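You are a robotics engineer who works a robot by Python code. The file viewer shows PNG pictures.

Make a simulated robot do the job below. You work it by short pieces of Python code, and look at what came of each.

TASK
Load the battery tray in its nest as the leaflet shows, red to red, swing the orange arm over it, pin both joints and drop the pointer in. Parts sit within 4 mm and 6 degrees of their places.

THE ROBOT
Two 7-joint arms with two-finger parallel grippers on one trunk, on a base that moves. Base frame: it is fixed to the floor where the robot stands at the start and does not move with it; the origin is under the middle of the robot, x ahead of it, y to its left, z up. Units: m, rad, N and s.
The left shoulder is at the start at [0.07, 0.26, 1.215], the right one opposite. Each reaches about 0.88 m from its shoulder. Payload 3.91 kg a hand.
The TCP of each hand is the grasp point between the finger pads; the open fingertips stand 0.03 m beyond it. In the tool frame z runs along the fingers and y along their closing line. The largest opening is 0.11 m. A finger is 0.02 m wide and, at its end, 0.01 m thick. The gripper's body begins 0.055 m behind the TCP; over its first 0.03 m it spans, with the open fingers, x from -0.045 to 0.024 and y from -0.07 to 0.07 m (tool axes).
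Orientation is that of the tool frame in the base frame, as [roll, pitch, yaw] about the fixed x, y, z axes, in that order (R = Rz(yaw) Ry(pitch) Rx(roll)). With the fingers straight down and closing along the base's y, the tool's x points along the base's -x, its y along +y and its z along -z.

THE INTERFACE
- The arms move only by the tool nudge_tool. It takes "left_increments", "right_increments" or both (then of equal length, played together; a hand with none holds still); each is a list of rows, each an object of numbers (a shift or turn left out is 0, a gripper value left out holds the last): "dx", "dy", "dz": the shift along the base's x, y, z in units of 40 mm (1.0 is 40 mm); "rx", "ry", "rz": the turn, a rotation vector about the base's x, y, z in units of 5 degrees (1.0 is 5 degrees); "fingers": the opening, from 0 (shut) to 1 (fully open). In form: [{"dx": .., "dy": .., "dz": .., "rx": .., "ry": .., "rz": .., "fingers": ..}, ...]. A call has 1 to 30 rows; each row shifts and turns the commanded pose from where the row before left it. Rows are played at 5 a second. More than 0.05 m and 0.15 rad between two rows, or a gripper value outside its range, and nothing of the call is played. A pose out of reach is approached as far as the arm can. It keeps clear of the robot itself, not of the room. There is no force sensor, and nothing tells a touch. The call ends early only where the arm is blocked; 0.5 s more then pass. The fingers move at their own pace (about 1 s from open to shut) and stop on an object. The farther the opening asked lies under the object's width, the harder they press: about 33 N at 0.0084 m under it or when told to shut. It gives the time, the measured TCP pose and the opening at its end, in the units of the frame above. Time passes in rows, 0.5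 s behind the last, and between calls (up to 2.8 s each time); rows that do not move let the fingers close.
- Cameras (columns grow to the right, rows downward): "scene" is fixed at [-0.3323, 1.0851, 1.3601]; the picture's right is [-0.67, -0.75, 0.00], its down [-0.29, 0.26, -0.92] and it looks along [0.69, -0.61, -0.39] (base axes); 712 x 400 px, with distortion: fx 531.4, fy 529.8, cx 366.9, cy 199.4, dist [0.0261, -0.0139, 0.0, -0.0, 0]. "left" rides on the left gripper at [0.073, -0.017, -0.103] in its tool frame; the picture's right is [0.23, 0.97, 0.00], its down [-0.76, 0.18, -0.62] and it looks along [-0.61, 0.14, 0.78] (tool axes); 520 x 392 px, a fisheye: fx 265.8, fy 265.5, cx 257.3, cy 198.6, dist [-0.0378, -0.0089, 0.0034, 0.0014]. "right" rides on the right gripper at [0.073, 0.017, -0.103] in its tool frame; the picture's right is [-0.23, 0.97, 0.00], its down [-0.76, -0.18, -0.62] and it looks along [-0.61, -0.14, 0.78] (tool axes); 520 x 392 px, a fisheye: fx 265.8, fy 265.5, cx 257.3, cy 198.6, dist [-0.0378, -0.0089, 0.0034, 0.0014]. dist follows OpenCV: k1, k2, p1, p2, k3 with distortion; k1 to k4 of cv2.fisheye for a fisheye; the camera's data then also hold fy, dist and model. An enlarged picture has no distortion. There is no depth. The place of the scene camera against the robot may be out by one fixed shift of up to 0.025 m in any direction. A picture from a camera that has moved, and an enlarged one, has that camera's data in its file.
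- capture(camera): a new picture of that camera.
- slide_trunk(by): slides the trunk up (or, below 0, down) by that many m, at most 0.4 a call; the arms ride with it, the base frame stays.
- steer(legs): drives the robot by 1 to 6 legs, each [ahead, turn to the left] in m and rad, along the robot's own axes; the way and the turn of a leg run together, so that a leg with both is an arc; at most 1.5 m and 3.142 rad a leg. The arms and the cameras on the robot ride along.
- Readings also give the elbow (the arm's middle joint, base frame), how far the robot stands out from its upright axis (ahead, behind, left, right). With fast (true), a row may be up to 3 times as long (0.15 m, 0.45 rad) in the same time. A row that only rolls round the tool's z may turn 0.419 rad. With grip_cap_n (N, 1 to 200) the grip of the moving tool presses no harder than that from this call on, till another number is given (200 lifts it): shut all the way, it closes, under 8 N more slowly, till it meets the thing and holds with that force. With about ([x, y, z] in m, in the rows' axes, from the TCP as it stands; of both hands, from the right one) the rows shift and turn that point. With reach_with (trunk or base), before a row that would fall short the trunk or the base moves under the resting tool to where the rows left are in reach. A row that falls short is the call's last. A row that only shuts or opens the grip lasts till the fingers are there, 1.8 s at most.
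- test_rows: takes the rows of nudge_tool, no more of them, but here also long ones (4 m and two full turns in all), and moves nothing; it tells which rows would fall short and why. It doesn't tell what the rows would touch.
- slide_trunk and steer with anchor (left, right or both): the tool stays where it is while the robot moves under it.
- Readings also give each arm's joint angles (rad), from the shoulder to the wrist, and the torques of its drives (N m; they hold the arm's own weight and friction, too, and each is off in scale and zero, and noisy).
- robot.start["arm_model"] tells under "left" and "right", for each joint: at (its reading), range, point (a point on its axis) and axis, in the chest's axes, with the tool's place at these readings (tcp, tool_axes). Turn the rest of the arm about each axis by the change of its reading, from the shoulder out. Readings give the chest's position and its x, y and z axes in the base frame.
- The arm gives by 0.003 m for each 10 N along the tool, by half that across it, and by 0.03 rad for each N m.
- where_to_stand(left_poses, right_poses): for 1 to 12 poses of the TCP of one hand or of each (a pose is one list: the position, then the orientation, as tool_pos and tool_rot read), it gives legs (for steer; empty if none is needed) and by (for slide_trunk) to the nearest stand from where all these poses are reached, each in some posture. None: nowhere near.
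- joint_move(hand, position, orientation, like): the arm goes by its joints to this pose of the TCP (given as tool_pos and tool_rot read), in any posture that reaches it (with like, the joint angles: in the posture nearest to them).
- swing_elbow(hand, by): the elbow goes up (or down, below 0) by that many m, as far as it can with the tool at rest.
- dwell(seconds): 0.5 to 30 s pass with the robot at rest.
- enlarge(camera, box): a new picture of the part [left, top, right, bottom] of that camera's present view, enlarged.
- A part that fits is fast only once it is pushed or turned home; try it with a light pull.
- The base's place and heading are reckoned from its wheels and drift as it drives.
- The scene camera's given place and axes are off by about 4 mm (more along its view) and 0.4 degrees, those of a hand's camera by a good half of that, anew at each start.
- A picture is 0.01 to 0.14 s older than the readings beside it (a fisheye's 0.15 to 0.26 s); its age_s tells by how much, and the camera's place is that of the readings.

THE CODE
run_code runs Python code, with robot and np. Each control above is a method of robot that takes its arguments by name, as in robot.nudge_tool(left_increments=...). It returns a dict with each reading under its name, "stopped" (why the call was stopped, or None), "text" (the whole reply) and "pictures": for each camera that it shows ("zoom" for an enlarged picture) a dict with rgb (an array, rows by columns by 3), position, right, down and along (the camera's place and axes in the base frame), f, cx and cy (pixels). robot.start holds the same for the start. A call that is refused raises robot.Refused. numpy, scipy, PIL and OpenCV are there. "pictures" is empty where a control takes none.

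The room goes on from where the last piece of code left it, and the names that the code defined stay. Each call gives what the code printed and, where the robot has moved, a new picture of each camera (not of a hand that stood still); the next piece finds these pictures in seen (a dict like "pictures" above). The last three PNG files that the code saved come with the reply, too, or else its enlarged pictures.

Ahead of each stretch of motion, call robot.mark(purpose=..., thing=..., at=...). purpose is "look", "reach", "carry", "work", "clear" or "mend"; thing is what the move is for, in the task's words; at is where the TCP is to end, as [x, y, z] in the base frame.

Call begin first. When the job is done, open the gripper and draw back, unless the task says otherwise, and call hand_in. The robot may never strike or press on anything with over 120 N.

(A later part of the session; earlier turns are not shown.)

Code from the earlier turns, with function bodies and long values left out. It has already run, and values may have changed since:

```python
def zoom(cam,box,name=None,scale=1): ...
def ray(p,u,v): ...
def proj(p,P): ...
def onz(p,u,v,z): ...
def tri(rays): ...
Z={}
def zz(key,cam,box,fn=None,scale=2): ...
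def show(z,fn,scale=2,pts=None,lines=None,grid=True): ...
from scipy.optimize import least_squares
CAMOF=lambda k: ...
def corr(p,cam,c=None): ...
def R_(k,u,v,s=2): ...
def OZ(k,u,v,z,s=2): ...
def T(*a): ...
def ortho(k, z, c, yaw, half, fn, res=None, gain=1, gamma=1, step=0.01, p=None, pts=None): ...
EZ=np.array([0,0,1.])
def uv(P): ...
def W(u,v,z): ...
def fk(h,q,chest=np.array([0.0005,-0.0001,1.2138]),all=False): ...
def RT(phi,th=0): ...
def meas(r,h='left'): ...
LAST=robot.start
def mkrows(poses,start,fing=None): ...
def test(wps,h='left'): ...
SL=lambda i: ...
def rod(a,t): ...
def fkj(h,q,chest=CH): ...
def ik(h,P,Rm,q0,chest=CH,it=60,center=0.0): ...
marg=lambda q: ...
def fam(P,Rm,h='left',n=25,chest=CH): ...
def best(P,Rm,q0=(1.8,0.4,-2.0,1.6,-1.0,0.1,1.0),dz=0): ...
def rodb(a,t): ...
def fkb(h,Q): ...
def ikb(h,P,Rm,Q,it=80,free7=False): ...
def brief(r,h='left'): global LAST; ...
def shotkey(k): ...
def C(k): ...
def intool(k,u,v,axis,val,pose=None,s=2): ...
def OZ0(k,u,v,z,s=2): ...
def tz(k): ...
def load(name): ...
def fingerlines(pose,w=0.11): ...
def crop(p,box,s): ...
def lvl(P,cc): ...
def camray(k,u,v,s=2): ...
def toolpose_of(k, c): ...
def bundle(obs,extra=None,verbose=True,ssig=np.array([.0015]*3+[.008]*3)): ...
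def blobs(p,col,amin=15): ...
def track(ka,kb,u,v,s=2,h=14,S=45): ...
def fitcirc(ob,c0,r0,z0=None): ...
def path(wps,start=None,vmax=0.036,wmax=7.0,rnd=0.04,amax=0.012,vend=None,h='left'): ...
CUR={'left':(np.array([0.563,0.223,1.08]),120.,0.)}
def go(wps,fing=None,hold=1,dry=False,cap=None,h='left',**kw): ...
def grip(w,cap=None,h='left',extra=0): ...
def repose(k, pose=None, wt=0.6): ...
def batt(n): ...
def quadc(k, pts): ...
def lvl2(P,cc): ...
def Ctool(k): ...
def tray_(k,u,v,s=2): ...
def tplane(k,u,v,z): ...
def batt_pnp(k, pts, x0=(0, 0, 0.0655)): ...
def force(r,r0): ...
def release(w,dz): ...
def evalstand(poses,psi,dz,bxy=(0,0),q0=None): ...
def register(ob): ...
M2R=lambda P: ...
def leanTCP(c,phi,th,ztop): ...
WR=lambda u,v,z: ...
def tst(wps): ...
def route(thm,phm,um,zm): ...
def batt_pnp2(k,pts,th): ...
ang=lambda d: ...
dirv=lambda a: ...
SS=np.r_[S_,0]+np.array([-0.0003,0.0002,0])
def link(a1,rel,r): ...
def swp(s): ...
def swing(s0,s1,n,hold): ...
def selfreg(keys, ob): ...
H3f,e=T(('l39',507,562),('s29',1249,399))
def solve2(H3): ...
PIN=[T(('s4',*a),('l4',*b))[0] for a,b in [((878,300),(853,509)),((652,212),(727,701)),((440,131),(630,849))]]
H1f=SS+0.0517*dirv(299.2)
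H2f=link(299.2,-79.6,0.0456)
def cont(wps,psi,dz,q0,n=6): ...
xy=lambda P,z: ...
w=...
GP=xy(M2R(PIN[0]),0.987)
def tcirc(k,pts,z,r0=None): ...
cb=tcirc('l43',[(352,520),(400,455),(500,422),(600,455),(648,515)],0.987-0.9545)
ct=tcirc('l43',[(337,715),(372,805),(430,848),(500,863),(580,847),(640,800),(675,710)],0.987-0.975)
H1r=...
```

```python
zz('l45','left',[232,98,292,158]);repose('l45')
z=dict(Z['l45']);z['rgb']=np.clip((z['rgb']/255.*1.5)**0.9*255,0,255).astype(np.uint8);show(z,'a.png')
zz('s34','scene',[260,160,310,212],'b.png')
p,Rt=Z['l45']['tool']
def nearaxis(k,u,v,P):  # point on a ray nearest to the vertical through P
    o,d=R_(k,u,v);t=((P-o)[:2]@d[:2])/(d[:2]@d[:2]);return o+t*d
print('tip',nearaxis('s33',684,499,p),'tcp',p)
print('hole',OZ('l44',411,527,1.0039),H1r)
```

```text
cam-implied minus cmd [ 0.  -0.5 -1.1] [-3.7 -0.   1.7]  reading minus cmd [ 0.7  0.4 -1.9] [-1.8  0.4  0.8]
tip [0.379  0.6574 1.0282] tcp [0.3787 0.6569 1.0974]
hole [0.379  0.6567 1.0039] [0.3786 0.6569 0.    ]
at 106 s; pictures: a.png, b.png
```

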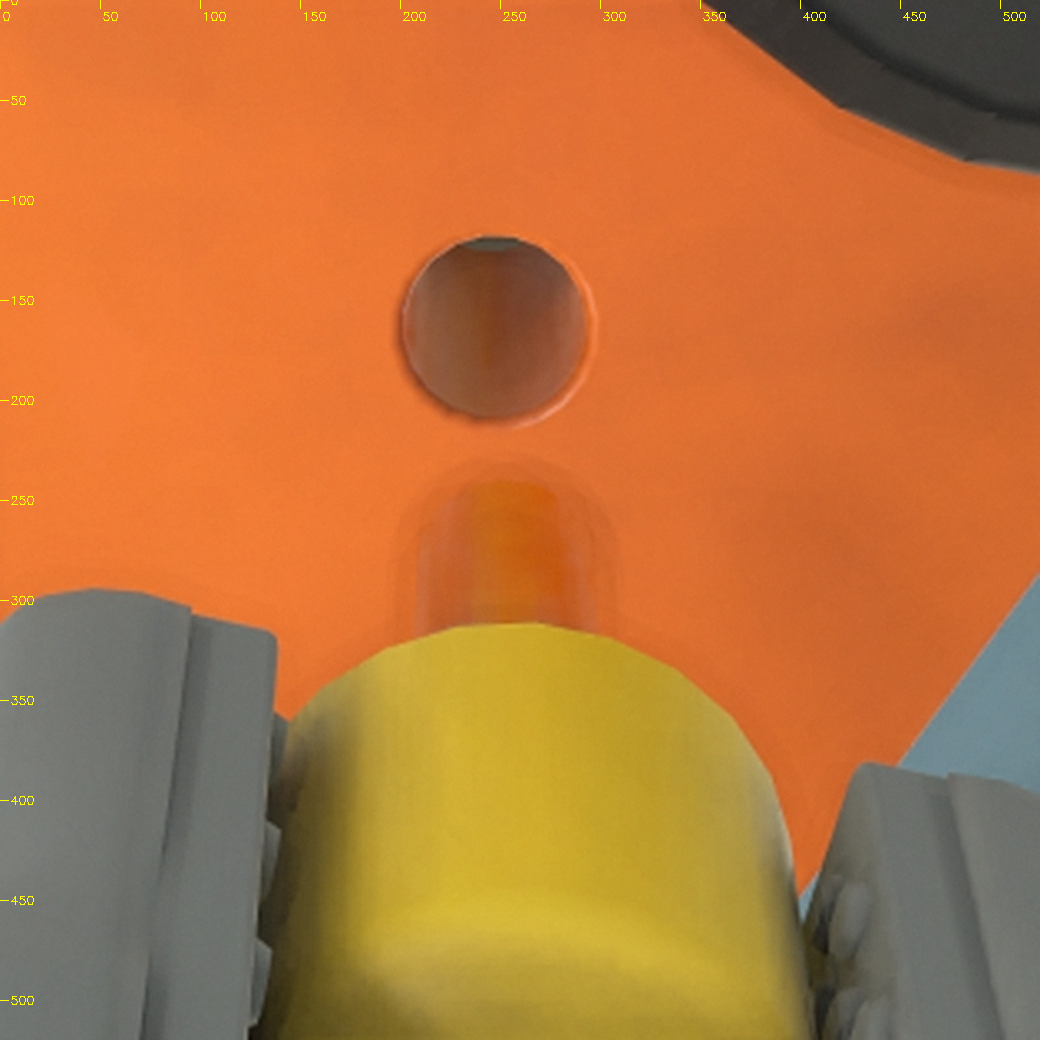

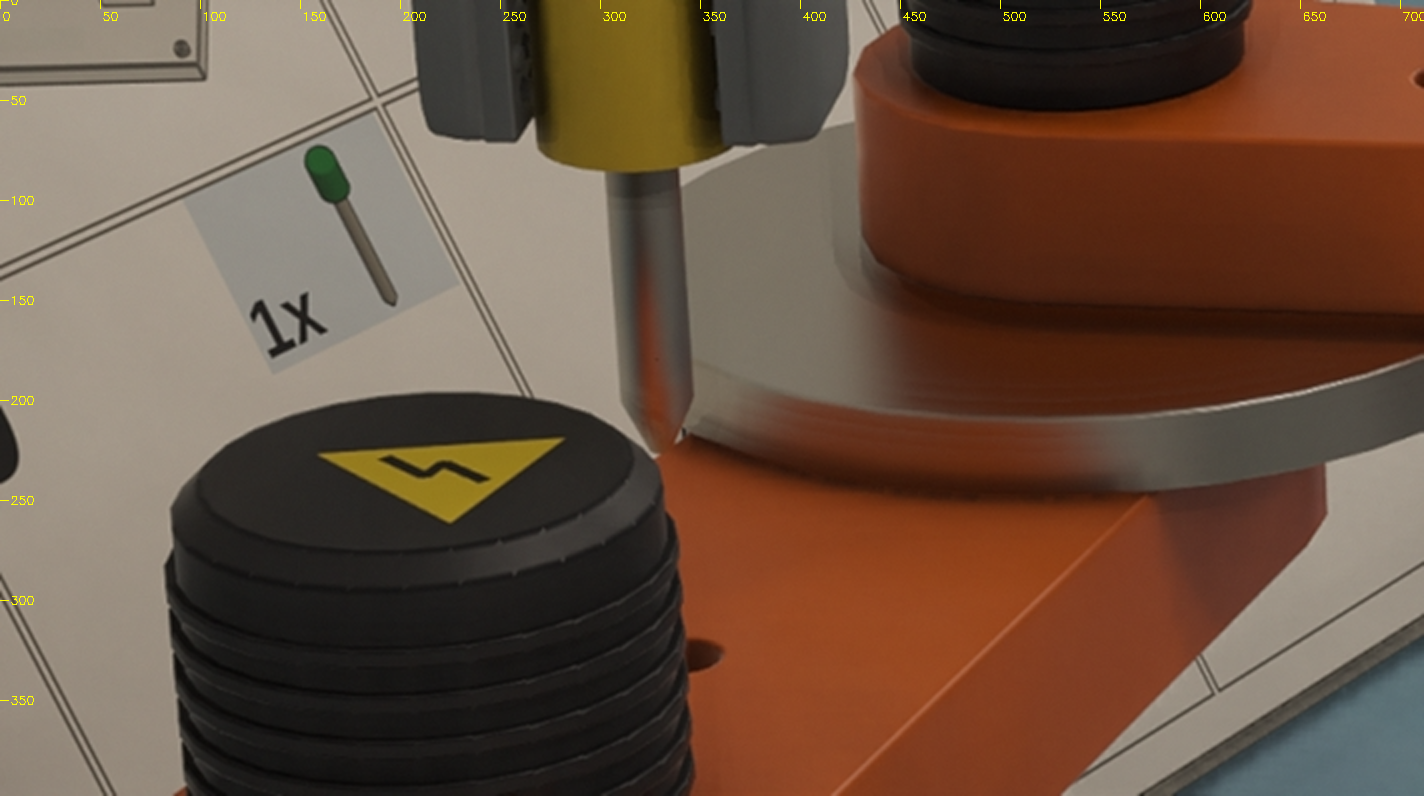

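```python
sh=nearaxis('s34',657,394,p);tip=nearaxis('s34',663,452,p);hb=nearaxis('s34',636,146,p);print('shoulder of tip',sh,'tip',tip,'head bottom',hb)
P1=OZ('l45',507,569,sh[2]);hole=OZ('l45',495,329,1.0039);print('shaft end',P1,'hole',hole,'hole d',np.linalg.norm(OZ('l45',403,329,1.0039)-OZ('l45',586,329,1.0039)),'shaft d',np.linalg.norm(OZ('l45',418,569,sh[2])-OZ('l45',596,569,sh[2])))
dd=(hole-P1)*[1,1,0];print('correction',dd)
if np.abs(dd).max()<0.0015:
    r0=LAST;P0=CUR['left'][0]+dd;ZS=1.0039+(0.987-0.9536)
    r=go([(P0-EZ*0.01,135,0),(xy(P0,ZS+0.003),135,0)],rnd=0.004,vend=(0.04,0.006),hold=2);force(r,r0)
    zz('s35','scene',[235,130,335,225],'b.png');zz('l46','left',[205,50,345,200],'a.png')
```

```text
shoulder of tip [0.379  0.6574 1.035 ] tip [0.3789 0.6572 1.0282] head bottom [0.3792 0.6577 1.0636]
shaft end [0.3786 0.6573 1.035 ] hole [0.3789 0.6567 1.0039] hole d 0.009388591395449612 shaft d 0.007996030308363569
correction [ 0.0004 -0.0006 -0.    ]
12 rows; every row is in reach
t 108.9 stop None p [0.3793 0.6583 1.0391] phi 135.05 z-axis [-0.0004 -0.0018 -1.    ] w 0.0206
  q [-0.449, 1.986, -0.435, 1.635, -0.637, 0.321, 1.11] tq [9.35, 20.8, 3.25, -2.03, -0.28, -0.11, -0.12] el [0.2118, 0.5955, 1.4683] chest [0.0013, 0.0009, 1.3559] base [0.0011, 0.0026, -0.094]
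  err mm [ 0.4  1.9 -1.2]
  contact force est [-1.1  0.7  3.2]
at 109 s; pictures: scene, left, b.png, a.png
```

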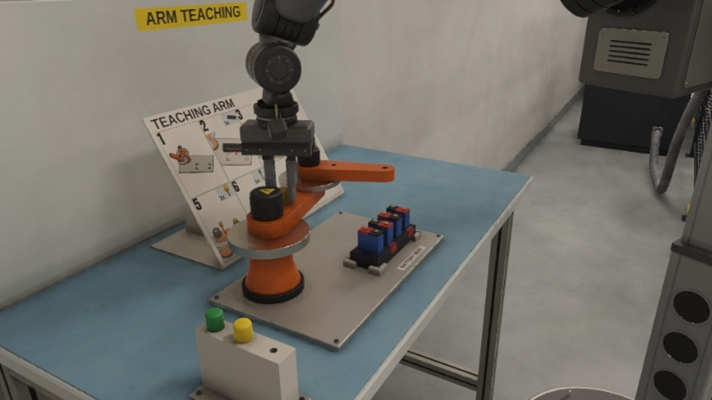

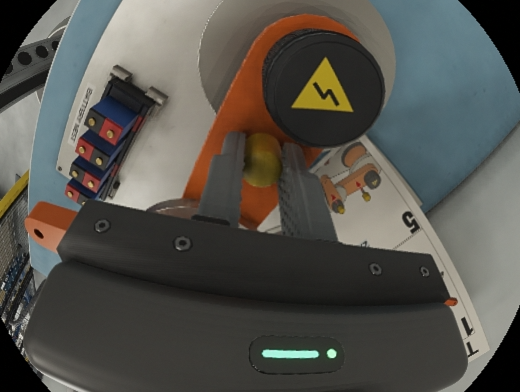

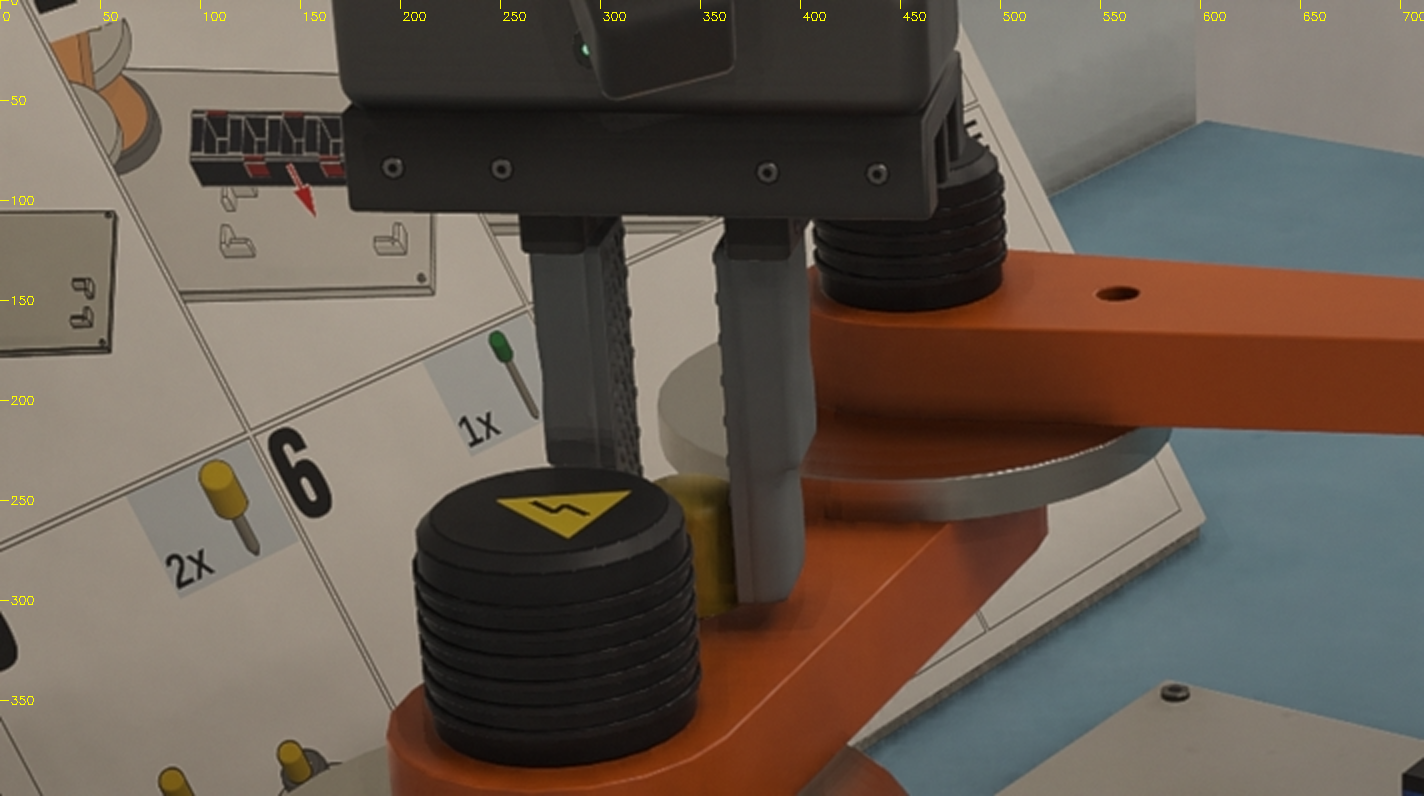

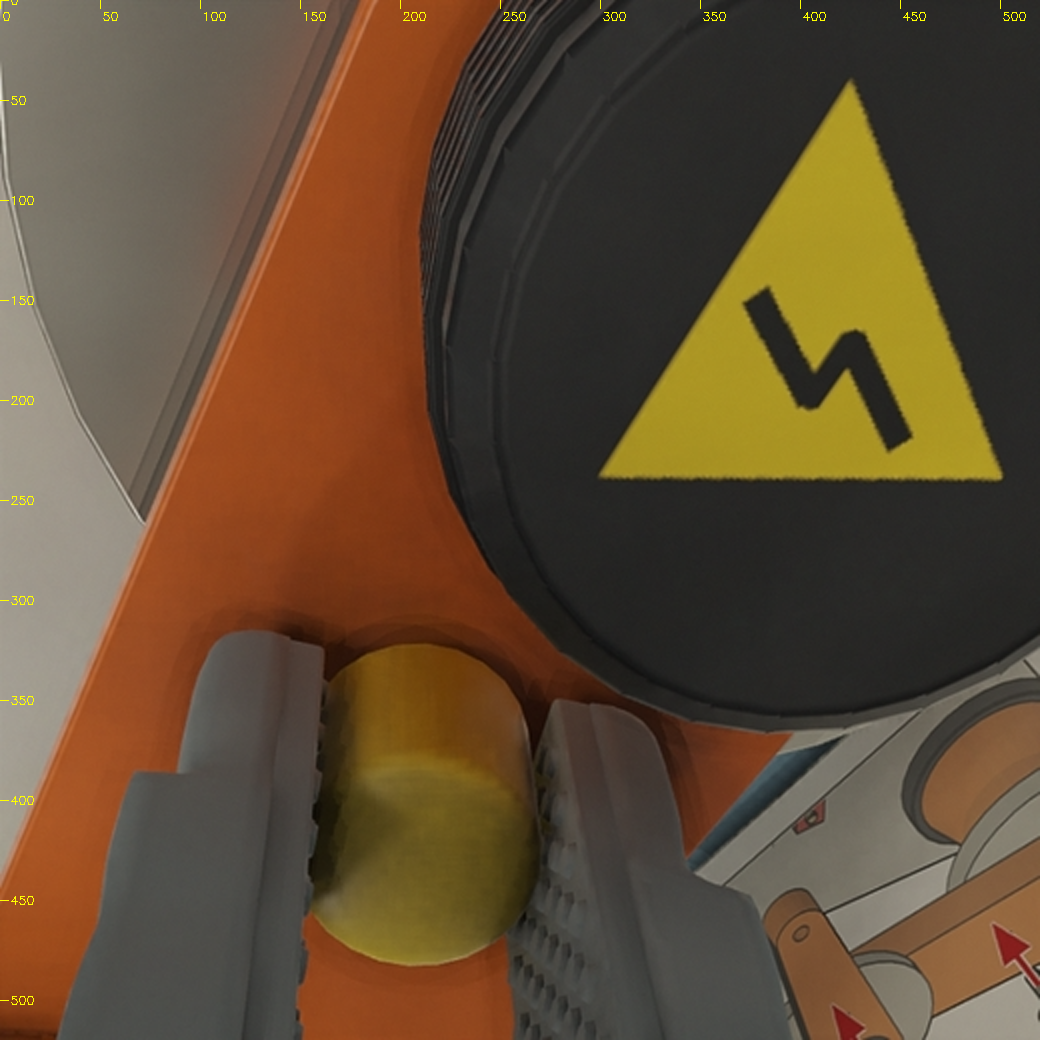

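```python
robot.mark(purpose='work',thing='yellow pin',at=xy(P0,ZS).tolist())
r=go([(xy(P0,ZS-0.0025),135,0)],hold=2);force(r,r0)
zz('s36','scene',[235,130,335,225],'b.png');zz('l47','left',[205,50,345,200])
print(track('s35','s36',877,173),track('s35','s36',1118,293),track('s35','s36',700,485,2,10,20),track('l46','l47',420,660,2,20,10))
print(np.linalg.norm(np.diff(proj(C('s36'),[xy(P0,1.04),xy(P0,1.041)]),axis=0))*2,'px per mm')
```

```text
4 rows; every row is in reach
t 109.8 stop None p [0.3782 0.6567 1.0365] phi 134.99 z-axis [ 0.004  -0.0003 -1.    ] w 0.0206
  q [-0.461, 1.979, -0.424, 1.63, -0.635, 0.316, 1.107] tq [8.54, 18.83, 2.3, -0.32, -0.22, 0.25, -0.06] el [0.2149, 0.5935, 1.4674] chest [-0.001, -0.0002, 1.3561] base [0.0011, 0.0026, -0.094]
  err mm [-0.7  0.3  1.7]
  contact force est [0.  3.3 6.5]
(('s36', np.float32(878.0), np.float32(189.3)), 0.93) (('s36', np.float32(1119.0), np.float32(293.3)), 0.99) (('s36', np.float32(704.8), np.float32(499.2)), 0.98) (('l47', np.float32(420.8), np.float32(665.1)), 0.94)
4.724772521918541 px per mm
at 110 s; pictures: scene, b.png
```

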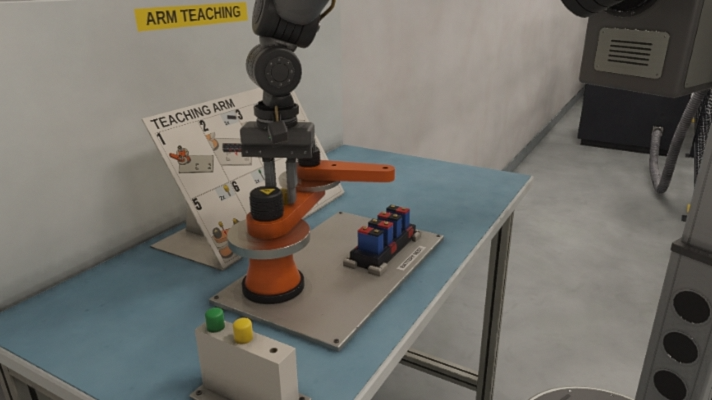

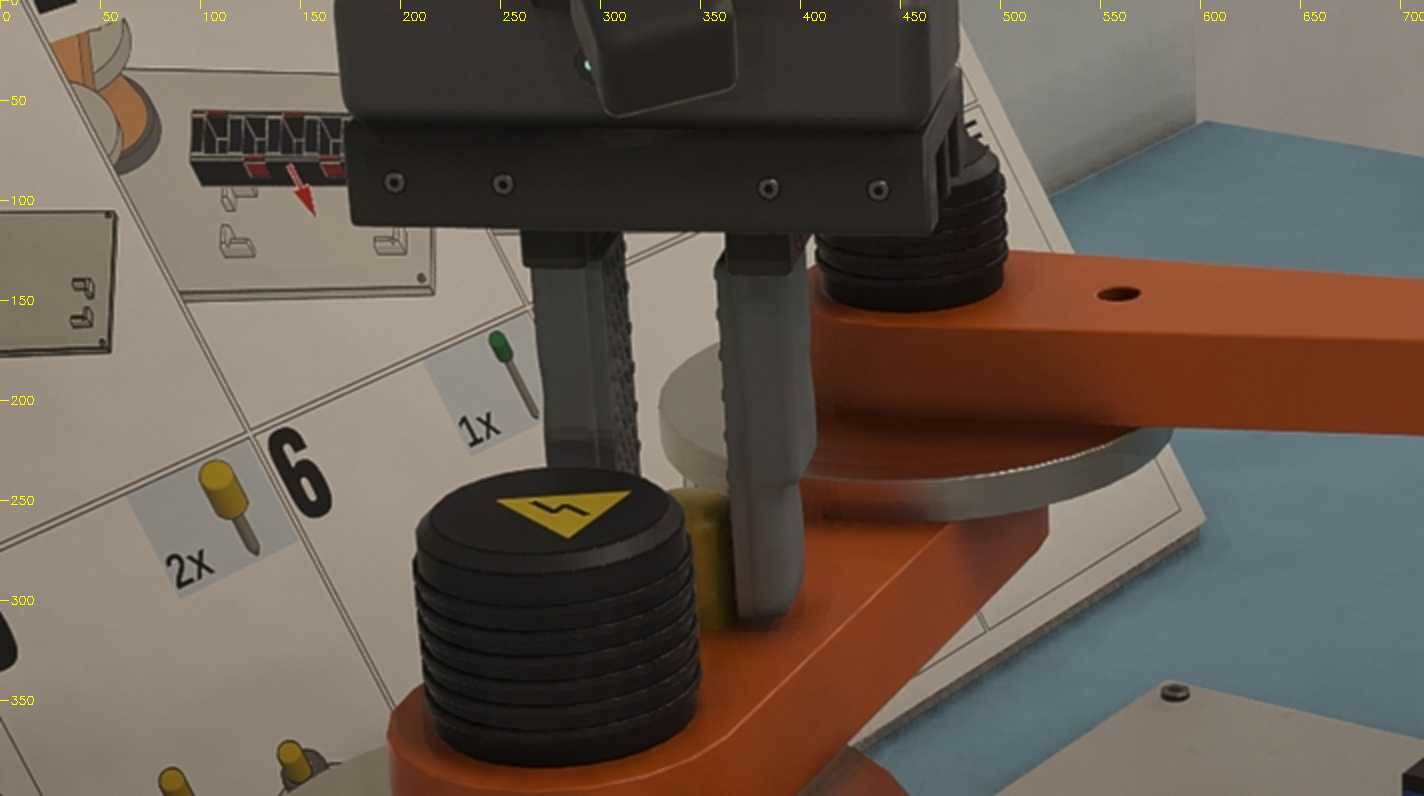

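```python
robot.mark(purpose='clear',thing='yellow pin',at=xy(P0,1.10).tolist())
release(0.033,0.002)
GP=xy(M2R(PIN[1])+np.array([0.0008,0.001,0]),0.987)
robot.mark(purpose='reach',thing='yellow pin',at=GP.tolist())
r=go([(xy(P0,1.105),135,0),(xy(GP*0.7+P0*0.3,1.10),155,0),(xy(GP,1.05),165,0),(GP,165,0)],rnd=[0.02,0.06,0.025],fing=0.034,hold=3)
if r:
    zz('l48','left',[205,90,325,210],'a.png');repose('l48');zz('s37','scene',[180,285,330,385],'b.png')
```

```text
t 110.9 stop None p [0.3779 0.6567 1.0366] phi 134.99 z-axis [ 0.0025 -0.0017 -1.    ] w 0.0326
  q [-0.456, 1.979, -0.429, 1.634, -0.637, 0.314, 1.108] tq [10.28, 21.41, 3.27, -1.09, -0.29, -0.11, -0.07] el [0.2122, 0.5959, 1.4684] chest [-0.0006, 0.0003, 1.356] base [0.0011, 0.0026, -0.094]
19 rows; every row is in reach
t 114.8 stop None p [0.1647 0.8591 0.9849] phi 165.07 z-axis [ 0.0044 -0.0028 -1.    ] w 0.0338
  q [0.319, 1.712, -1.646, 0.956, -0.328, 0.728, 1.171] tq [0.84, 27.64, 0.29, -3.52, -0.36, -0.17, -0.04] el [0.1221, 0.6293, 1.3791] chest [0.0003, 0.0008, 1.3562] base [0.0011, 0.0026, -0.094]
  err mm [ 1.1  0.3 -2.1]
cam-implied minus cmd [ 0.1 -0.5 -2. ] [-1.6 -4.9  2.5]  reading minus cmd [ 1.1  0.3 -2.1] [-2.8 -4.4  1.2]
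at 115 s; pictures: scene, left, a.png, b.png
```

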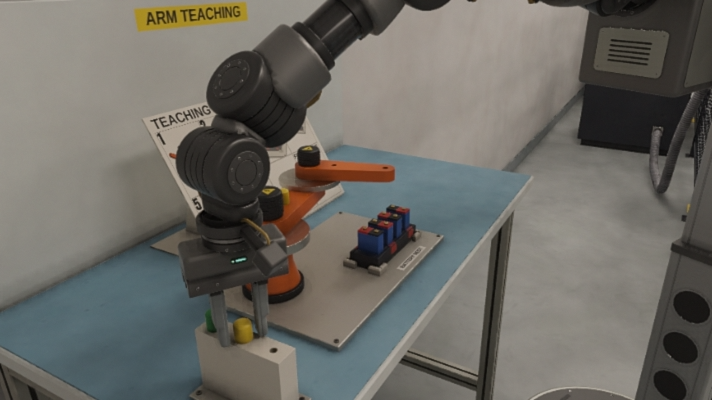

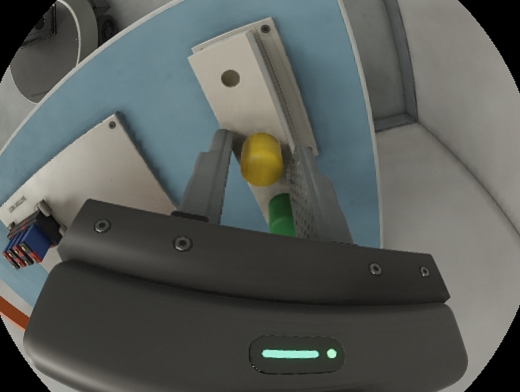

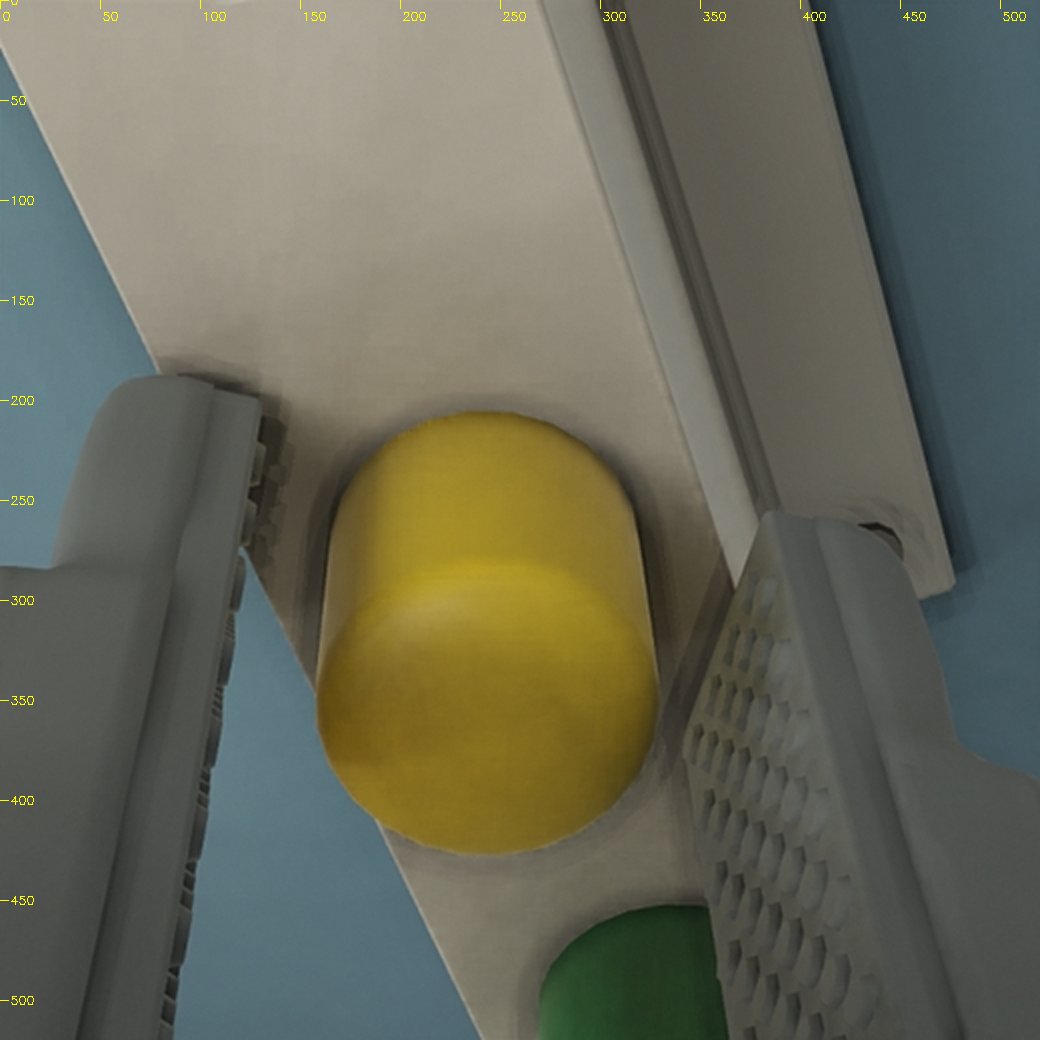

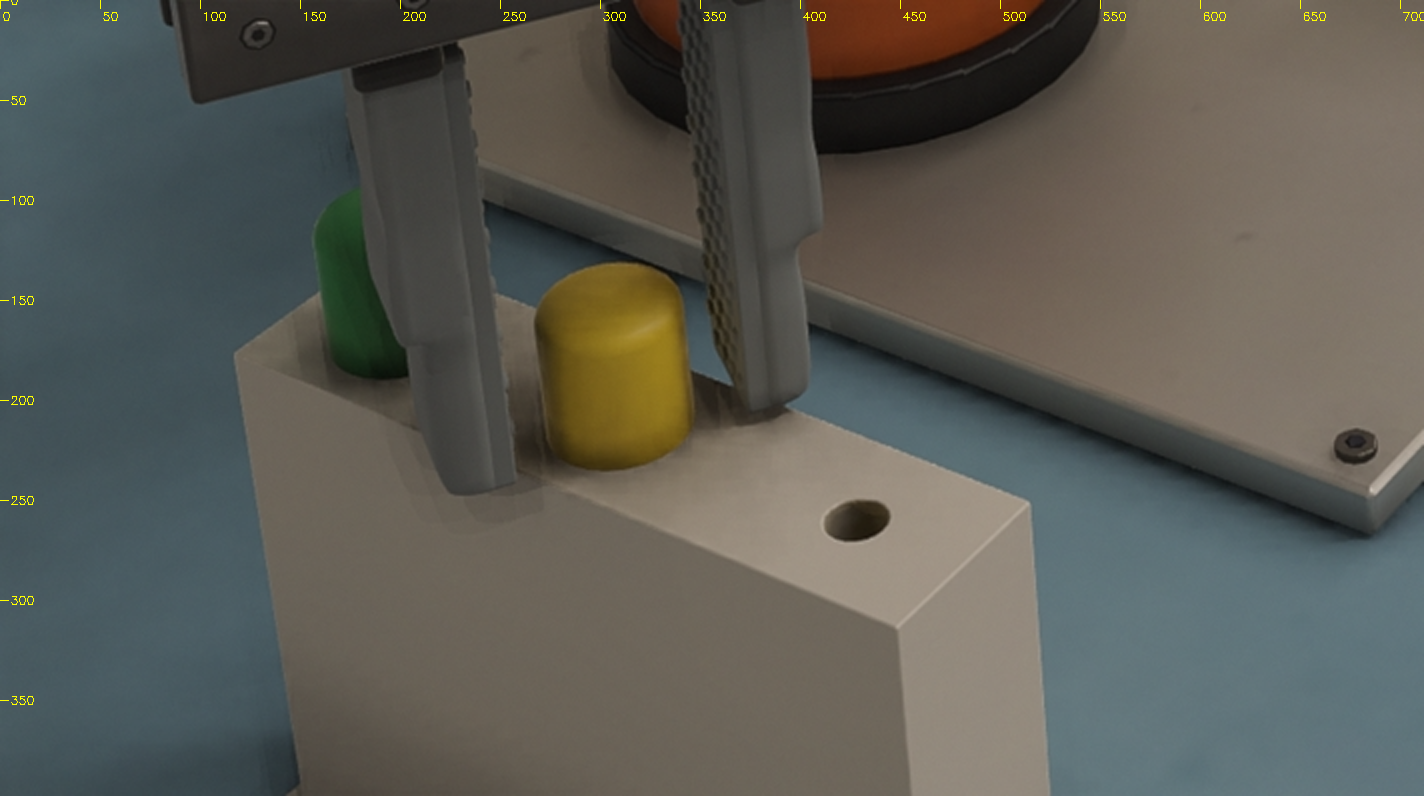

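```python
r=grip(0.0,cap=20)
if 0.014<r['left_grip_width']<0.024:
    H2r=M2R(link(299.05,-79.6,0.0456))-0.0005*dirv(188)
    robot.mark(purpose='carry',thing='yellow pin',at=xy(H2r,1.071).tolist())
    r=go([(xy(GP,1.085),165,0),(xy(GP*0.6+H2r*0.4,1.145),174,0),(xy(H2r,1.145),188,0),(xy(H2r,1.126),188,0)],rnd=[0.035,0.08,0.018],hold=3)
    if r:
        zz('l49','left',[232,98,292,158]);repose('l49');z=dict(Z['l49']);z['rgb']=np.clip((z['rgb']/255.*1.5)**0.9*255,0,255).astype(np.uint8);show(z,'a.png')
        zz('s38','scene',[290,120,380,180],'b.png')
```

```text
t 116.0 stop None p [0.1633 0.8599 0.9859] phi 165.07 z-axis [ 0.0044 -0.0028 -1.    ] w 0.0205
  q [0.319, 1.712, -1.648, 0.955, -0.326, 0.73, 1.173] tq [0.13, 26.83, 0.35, -4.42, -0.36, -0.11, -0.08] el [0.118, 0.6283, 1.3791] chest [0.0003, 0.0006, 1.3562] base [0.0011, 0.0026, -0.094]
  err mm [-0.3  1.1 -1.1]
22 rows; every row is in reach
t 120.5 stop None p [0.3973 0.5342 1.1249] phi -171.94 z-axis [ 0.0027  0.002  -1.    ] w 0.0205
  q [-0.255, 2.086, -0.222, 2.025, -0.908, 0.241, 2.349] tq [10.83, 18.84, 4.42, -1.02, -0.2, -0.11, -0.1] el [0.1984, 0.5784, 1.522] chest [-0.0002, 0.0002, 1.3556] base [0.0011, 0.0026, -0.094]
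  err mm [ 1.1  0.3 -1.1]
cam-implied minus cmd [ 0.3  0.5 -1.2] [-0.8 -4.9  2. ]  reading minus cmd [ 1.1  0.3 -1.1] [ 2.  -2.7  1. ]
at 121 s; pictures: scene, left, a.png, b.png
```

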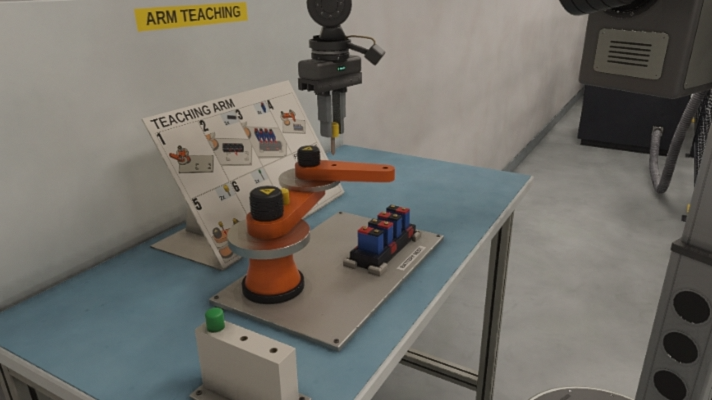

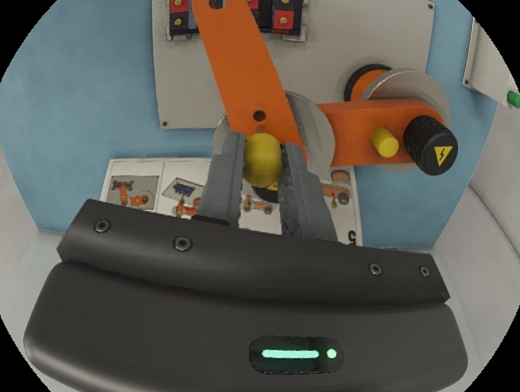

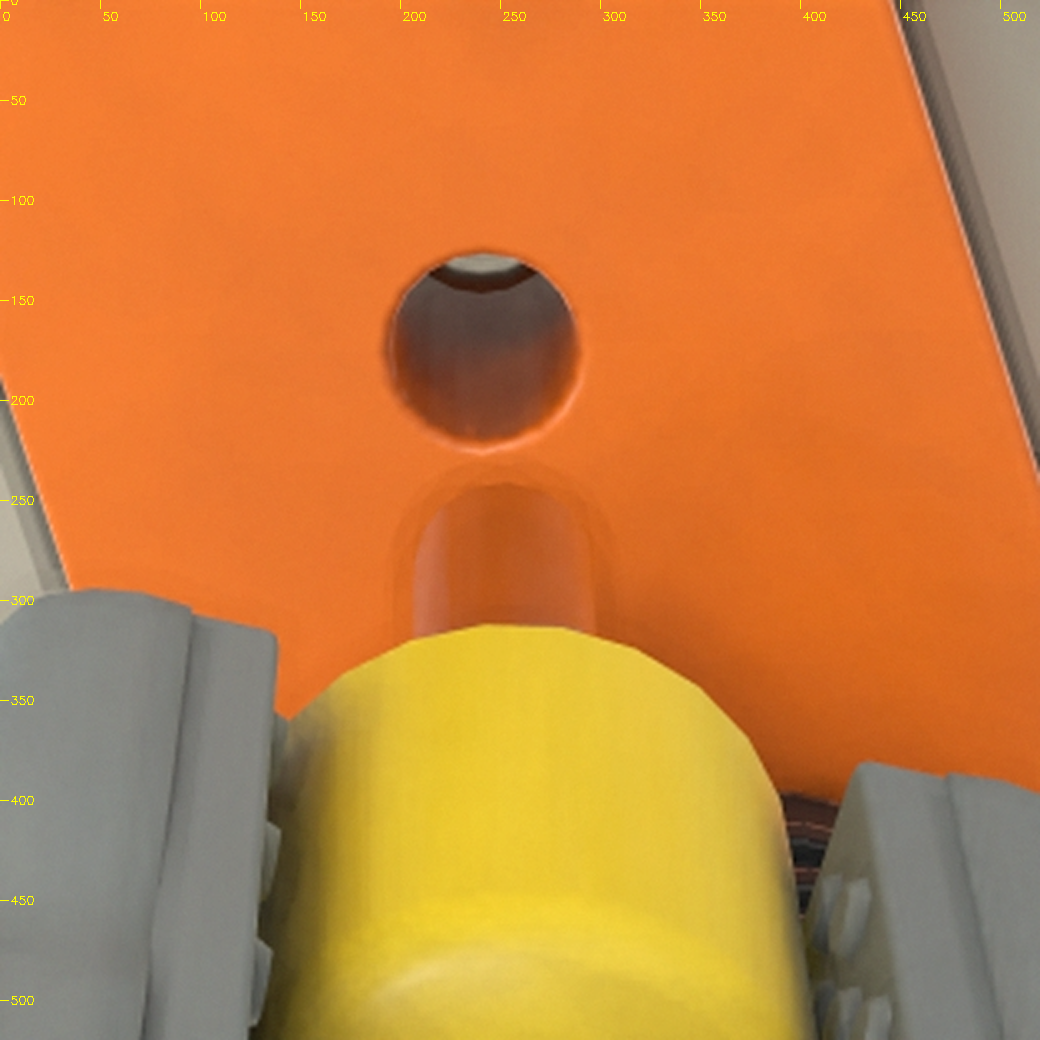

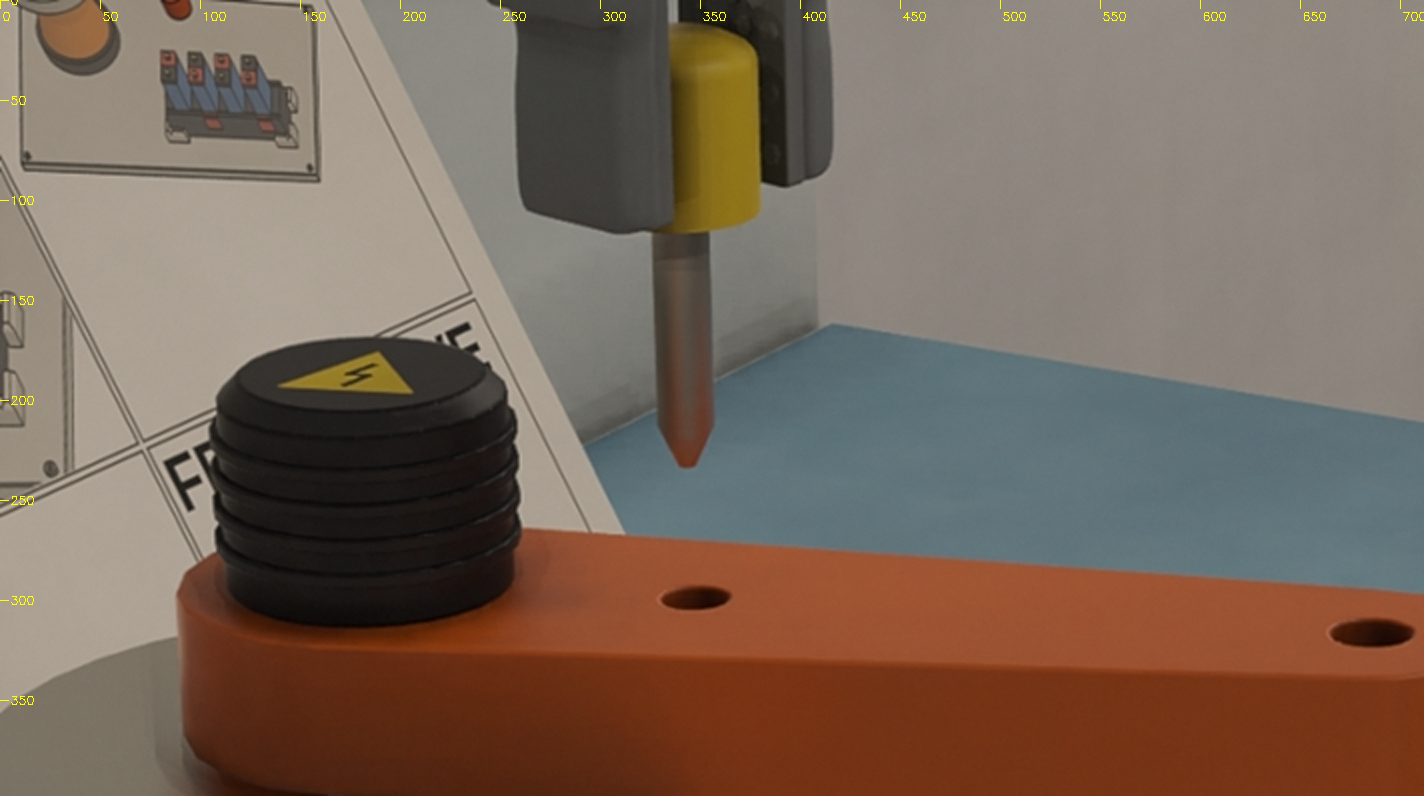

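```python
p,Rt=Z['l49']['tool']
sh=nearaxis('s38',686,423,p);tip=nearaxis('s38',687,466,p);hs=nearaxis('s38',696,598,p);print(sh,tip,hs)
P1=OZ('l49',503,571,sh[2]);hole=OZ('l49',485,348,1.0376);print('shaft end',P1,'hole',hole)
lat=np.array([-0.6663,-0.7457,0]);print('scene sideways mm',(hs-tip)@lat*1000,'hand',(hole-P1)@lat*1000)
dd=(hole-P1)*[1,1,0];print('correction',dd)
if np.abs(dd).max()<0.002:
    r0=LAST;P0=CUR['left'][0]+dd;ZS=1.0376+0.0328
    r=go([(P0-EZ*0.01,188,0),(xy(P0,ZS-0.0025),188,0)],rnd=0.004,vend=(0.04,0.006),hold=2);force(r,r0)
    zz('s39','scene',[290,120,380,180],'b.png');print(track('s38','s39',1350,633,2,14,10))
```

```text
[0.3963 0.5338 1.0631] [0.3964 0.5338 1.0569] [0.3959 0.5333 1.0378]
shaft end [0.3964 0.5341 1.0631] hole [0.3961 0.5332 1.0376]
scene sideways mm 0.7086722596038042 hand 0.8329483884993648
correction [-0.0003 -0.0008 -0.    ]
12 rows; every row is in reach
t 123.3 stop None p [0.3962 0.5328 1.0704] phi -171.94 z-axis [ 0.0046  0.0033 -1.    ] w 0.0205
  q [-0.445, 2.014, -0.155, 1.99, -0.838, 0.126, 2.342] tq [8.28, 15.39, 3.51, -0.05, 0.11, -0.14, -0.08] el [0.2185, 0.5868, 1.4849] chest [-0.0016, -0.0005, 1.3574] base [0.0011, 0.0026, -0.094]
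  err mm [ 0.3 -0.3  2.5]
  contact force est [-2.   1.9 11.6]
(('s39', np.float32(1351.7), np.float32(633.6)), 0.99)
at 123 s; pictures: scene, left, b.png
```

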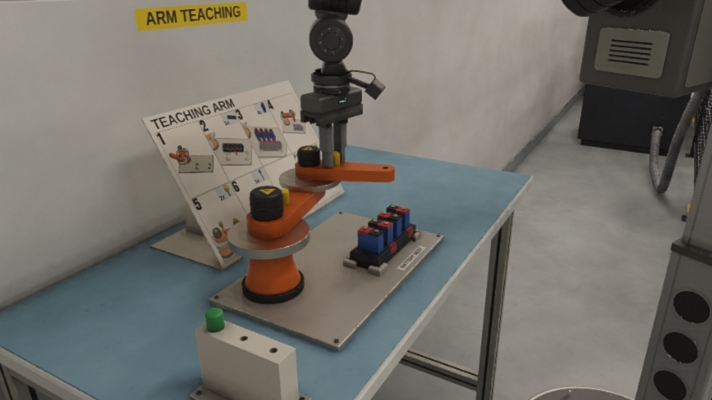

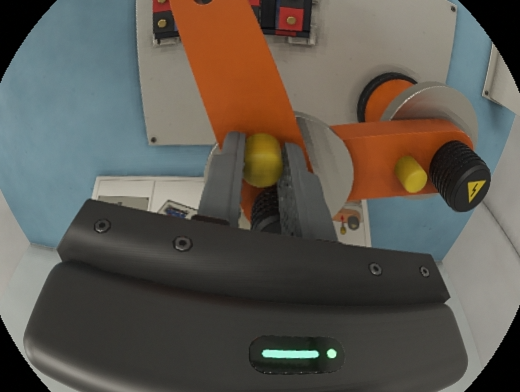

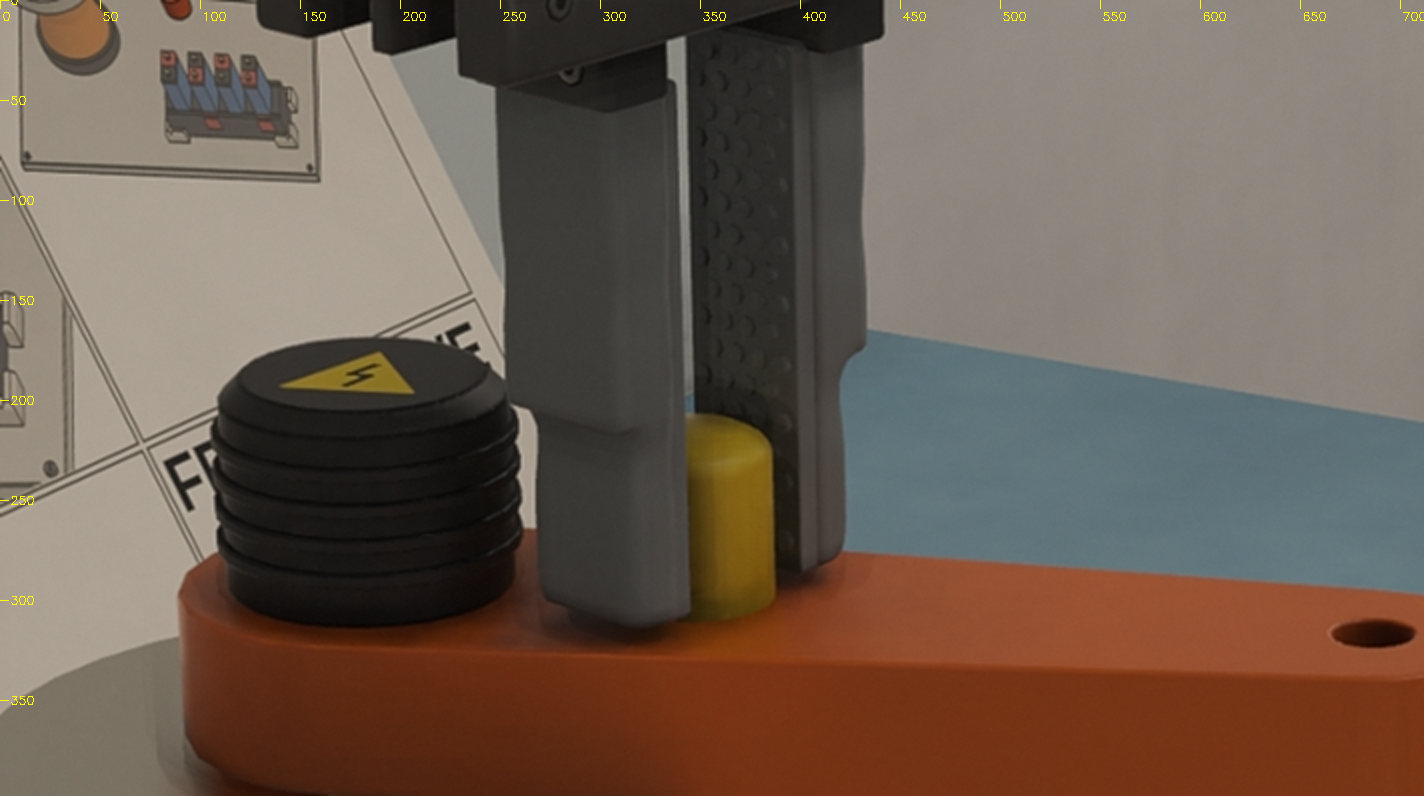

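```python
robot.mark(purpose='clear',thing='yellow pin',at=xy(P0,1.12).tolist())
release(0.032,0.0025)
GP=xy(M2R(PIN[2])+np.array([0.0008,0.001,0]),0.9875)
robot.mark(purpose='reach',thing='pointer',at=GP.tolist())
r=go([(xy(P0,1.122),188,0),(xy(GP*0.75+P0*0.25,1.11),174,0),(xy(GP,1.05),168,0),(GP,168,0)],rnd=[0.018,0.06,0.025],fing=0.034,hold=3)
if r:
    zz('l50','left',[205,90,325,210],'a.png');repose('l50');zz('s40','scene',[165,270,315,370],'b.png')
```

```text
t 124.0 stop None p [0.3963 0.534  1.0698] phi -171.94 z-axis [ 0.0046  0.0033 -1.    ] w 0.0324
  q [-0.436, 2.012, -0.162, 1.993, -0.84, 0.124, 2.34] tq [10.91, 17.86, 4.14, -0.01, -0.28, -0.16, -0.1] el [0.2203, 0.587, 1.487] chest [-0.0001, -0.0012, 1.3563] base [0.0011, 0.0026, -0.094]
21 rows; every row is in reach
t 128.3 stop None p [0.206  0.8745 0.987 ] phi 168.22 z-axis [ 0.0034 -0.0034 -1.    ] w 0.0344
  q [-0.485, 1.639, -0.766, 0.754, -0.473, 0.826, 1.15] tq [3.42, 26.01, -0.22, -4.47, -0.3, -0.14, -0.07] el [0.1522, 0.6292, 1.3493] chest [0.0002, 0.0008, 1.3548] base [0.0011, 0.0026, -0.094]
  err mm [ 0.1  1.  -0.5]
cam-implied minus cmd [-1.2  0.5 -0.3] [-2.7 -4.8  4.2]  reading minus cmd [ 0.1  1.  -0.5] [-3.4 -3.4  3.8]
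at 128 s; pictures: scene, left, a.png, b.png
```

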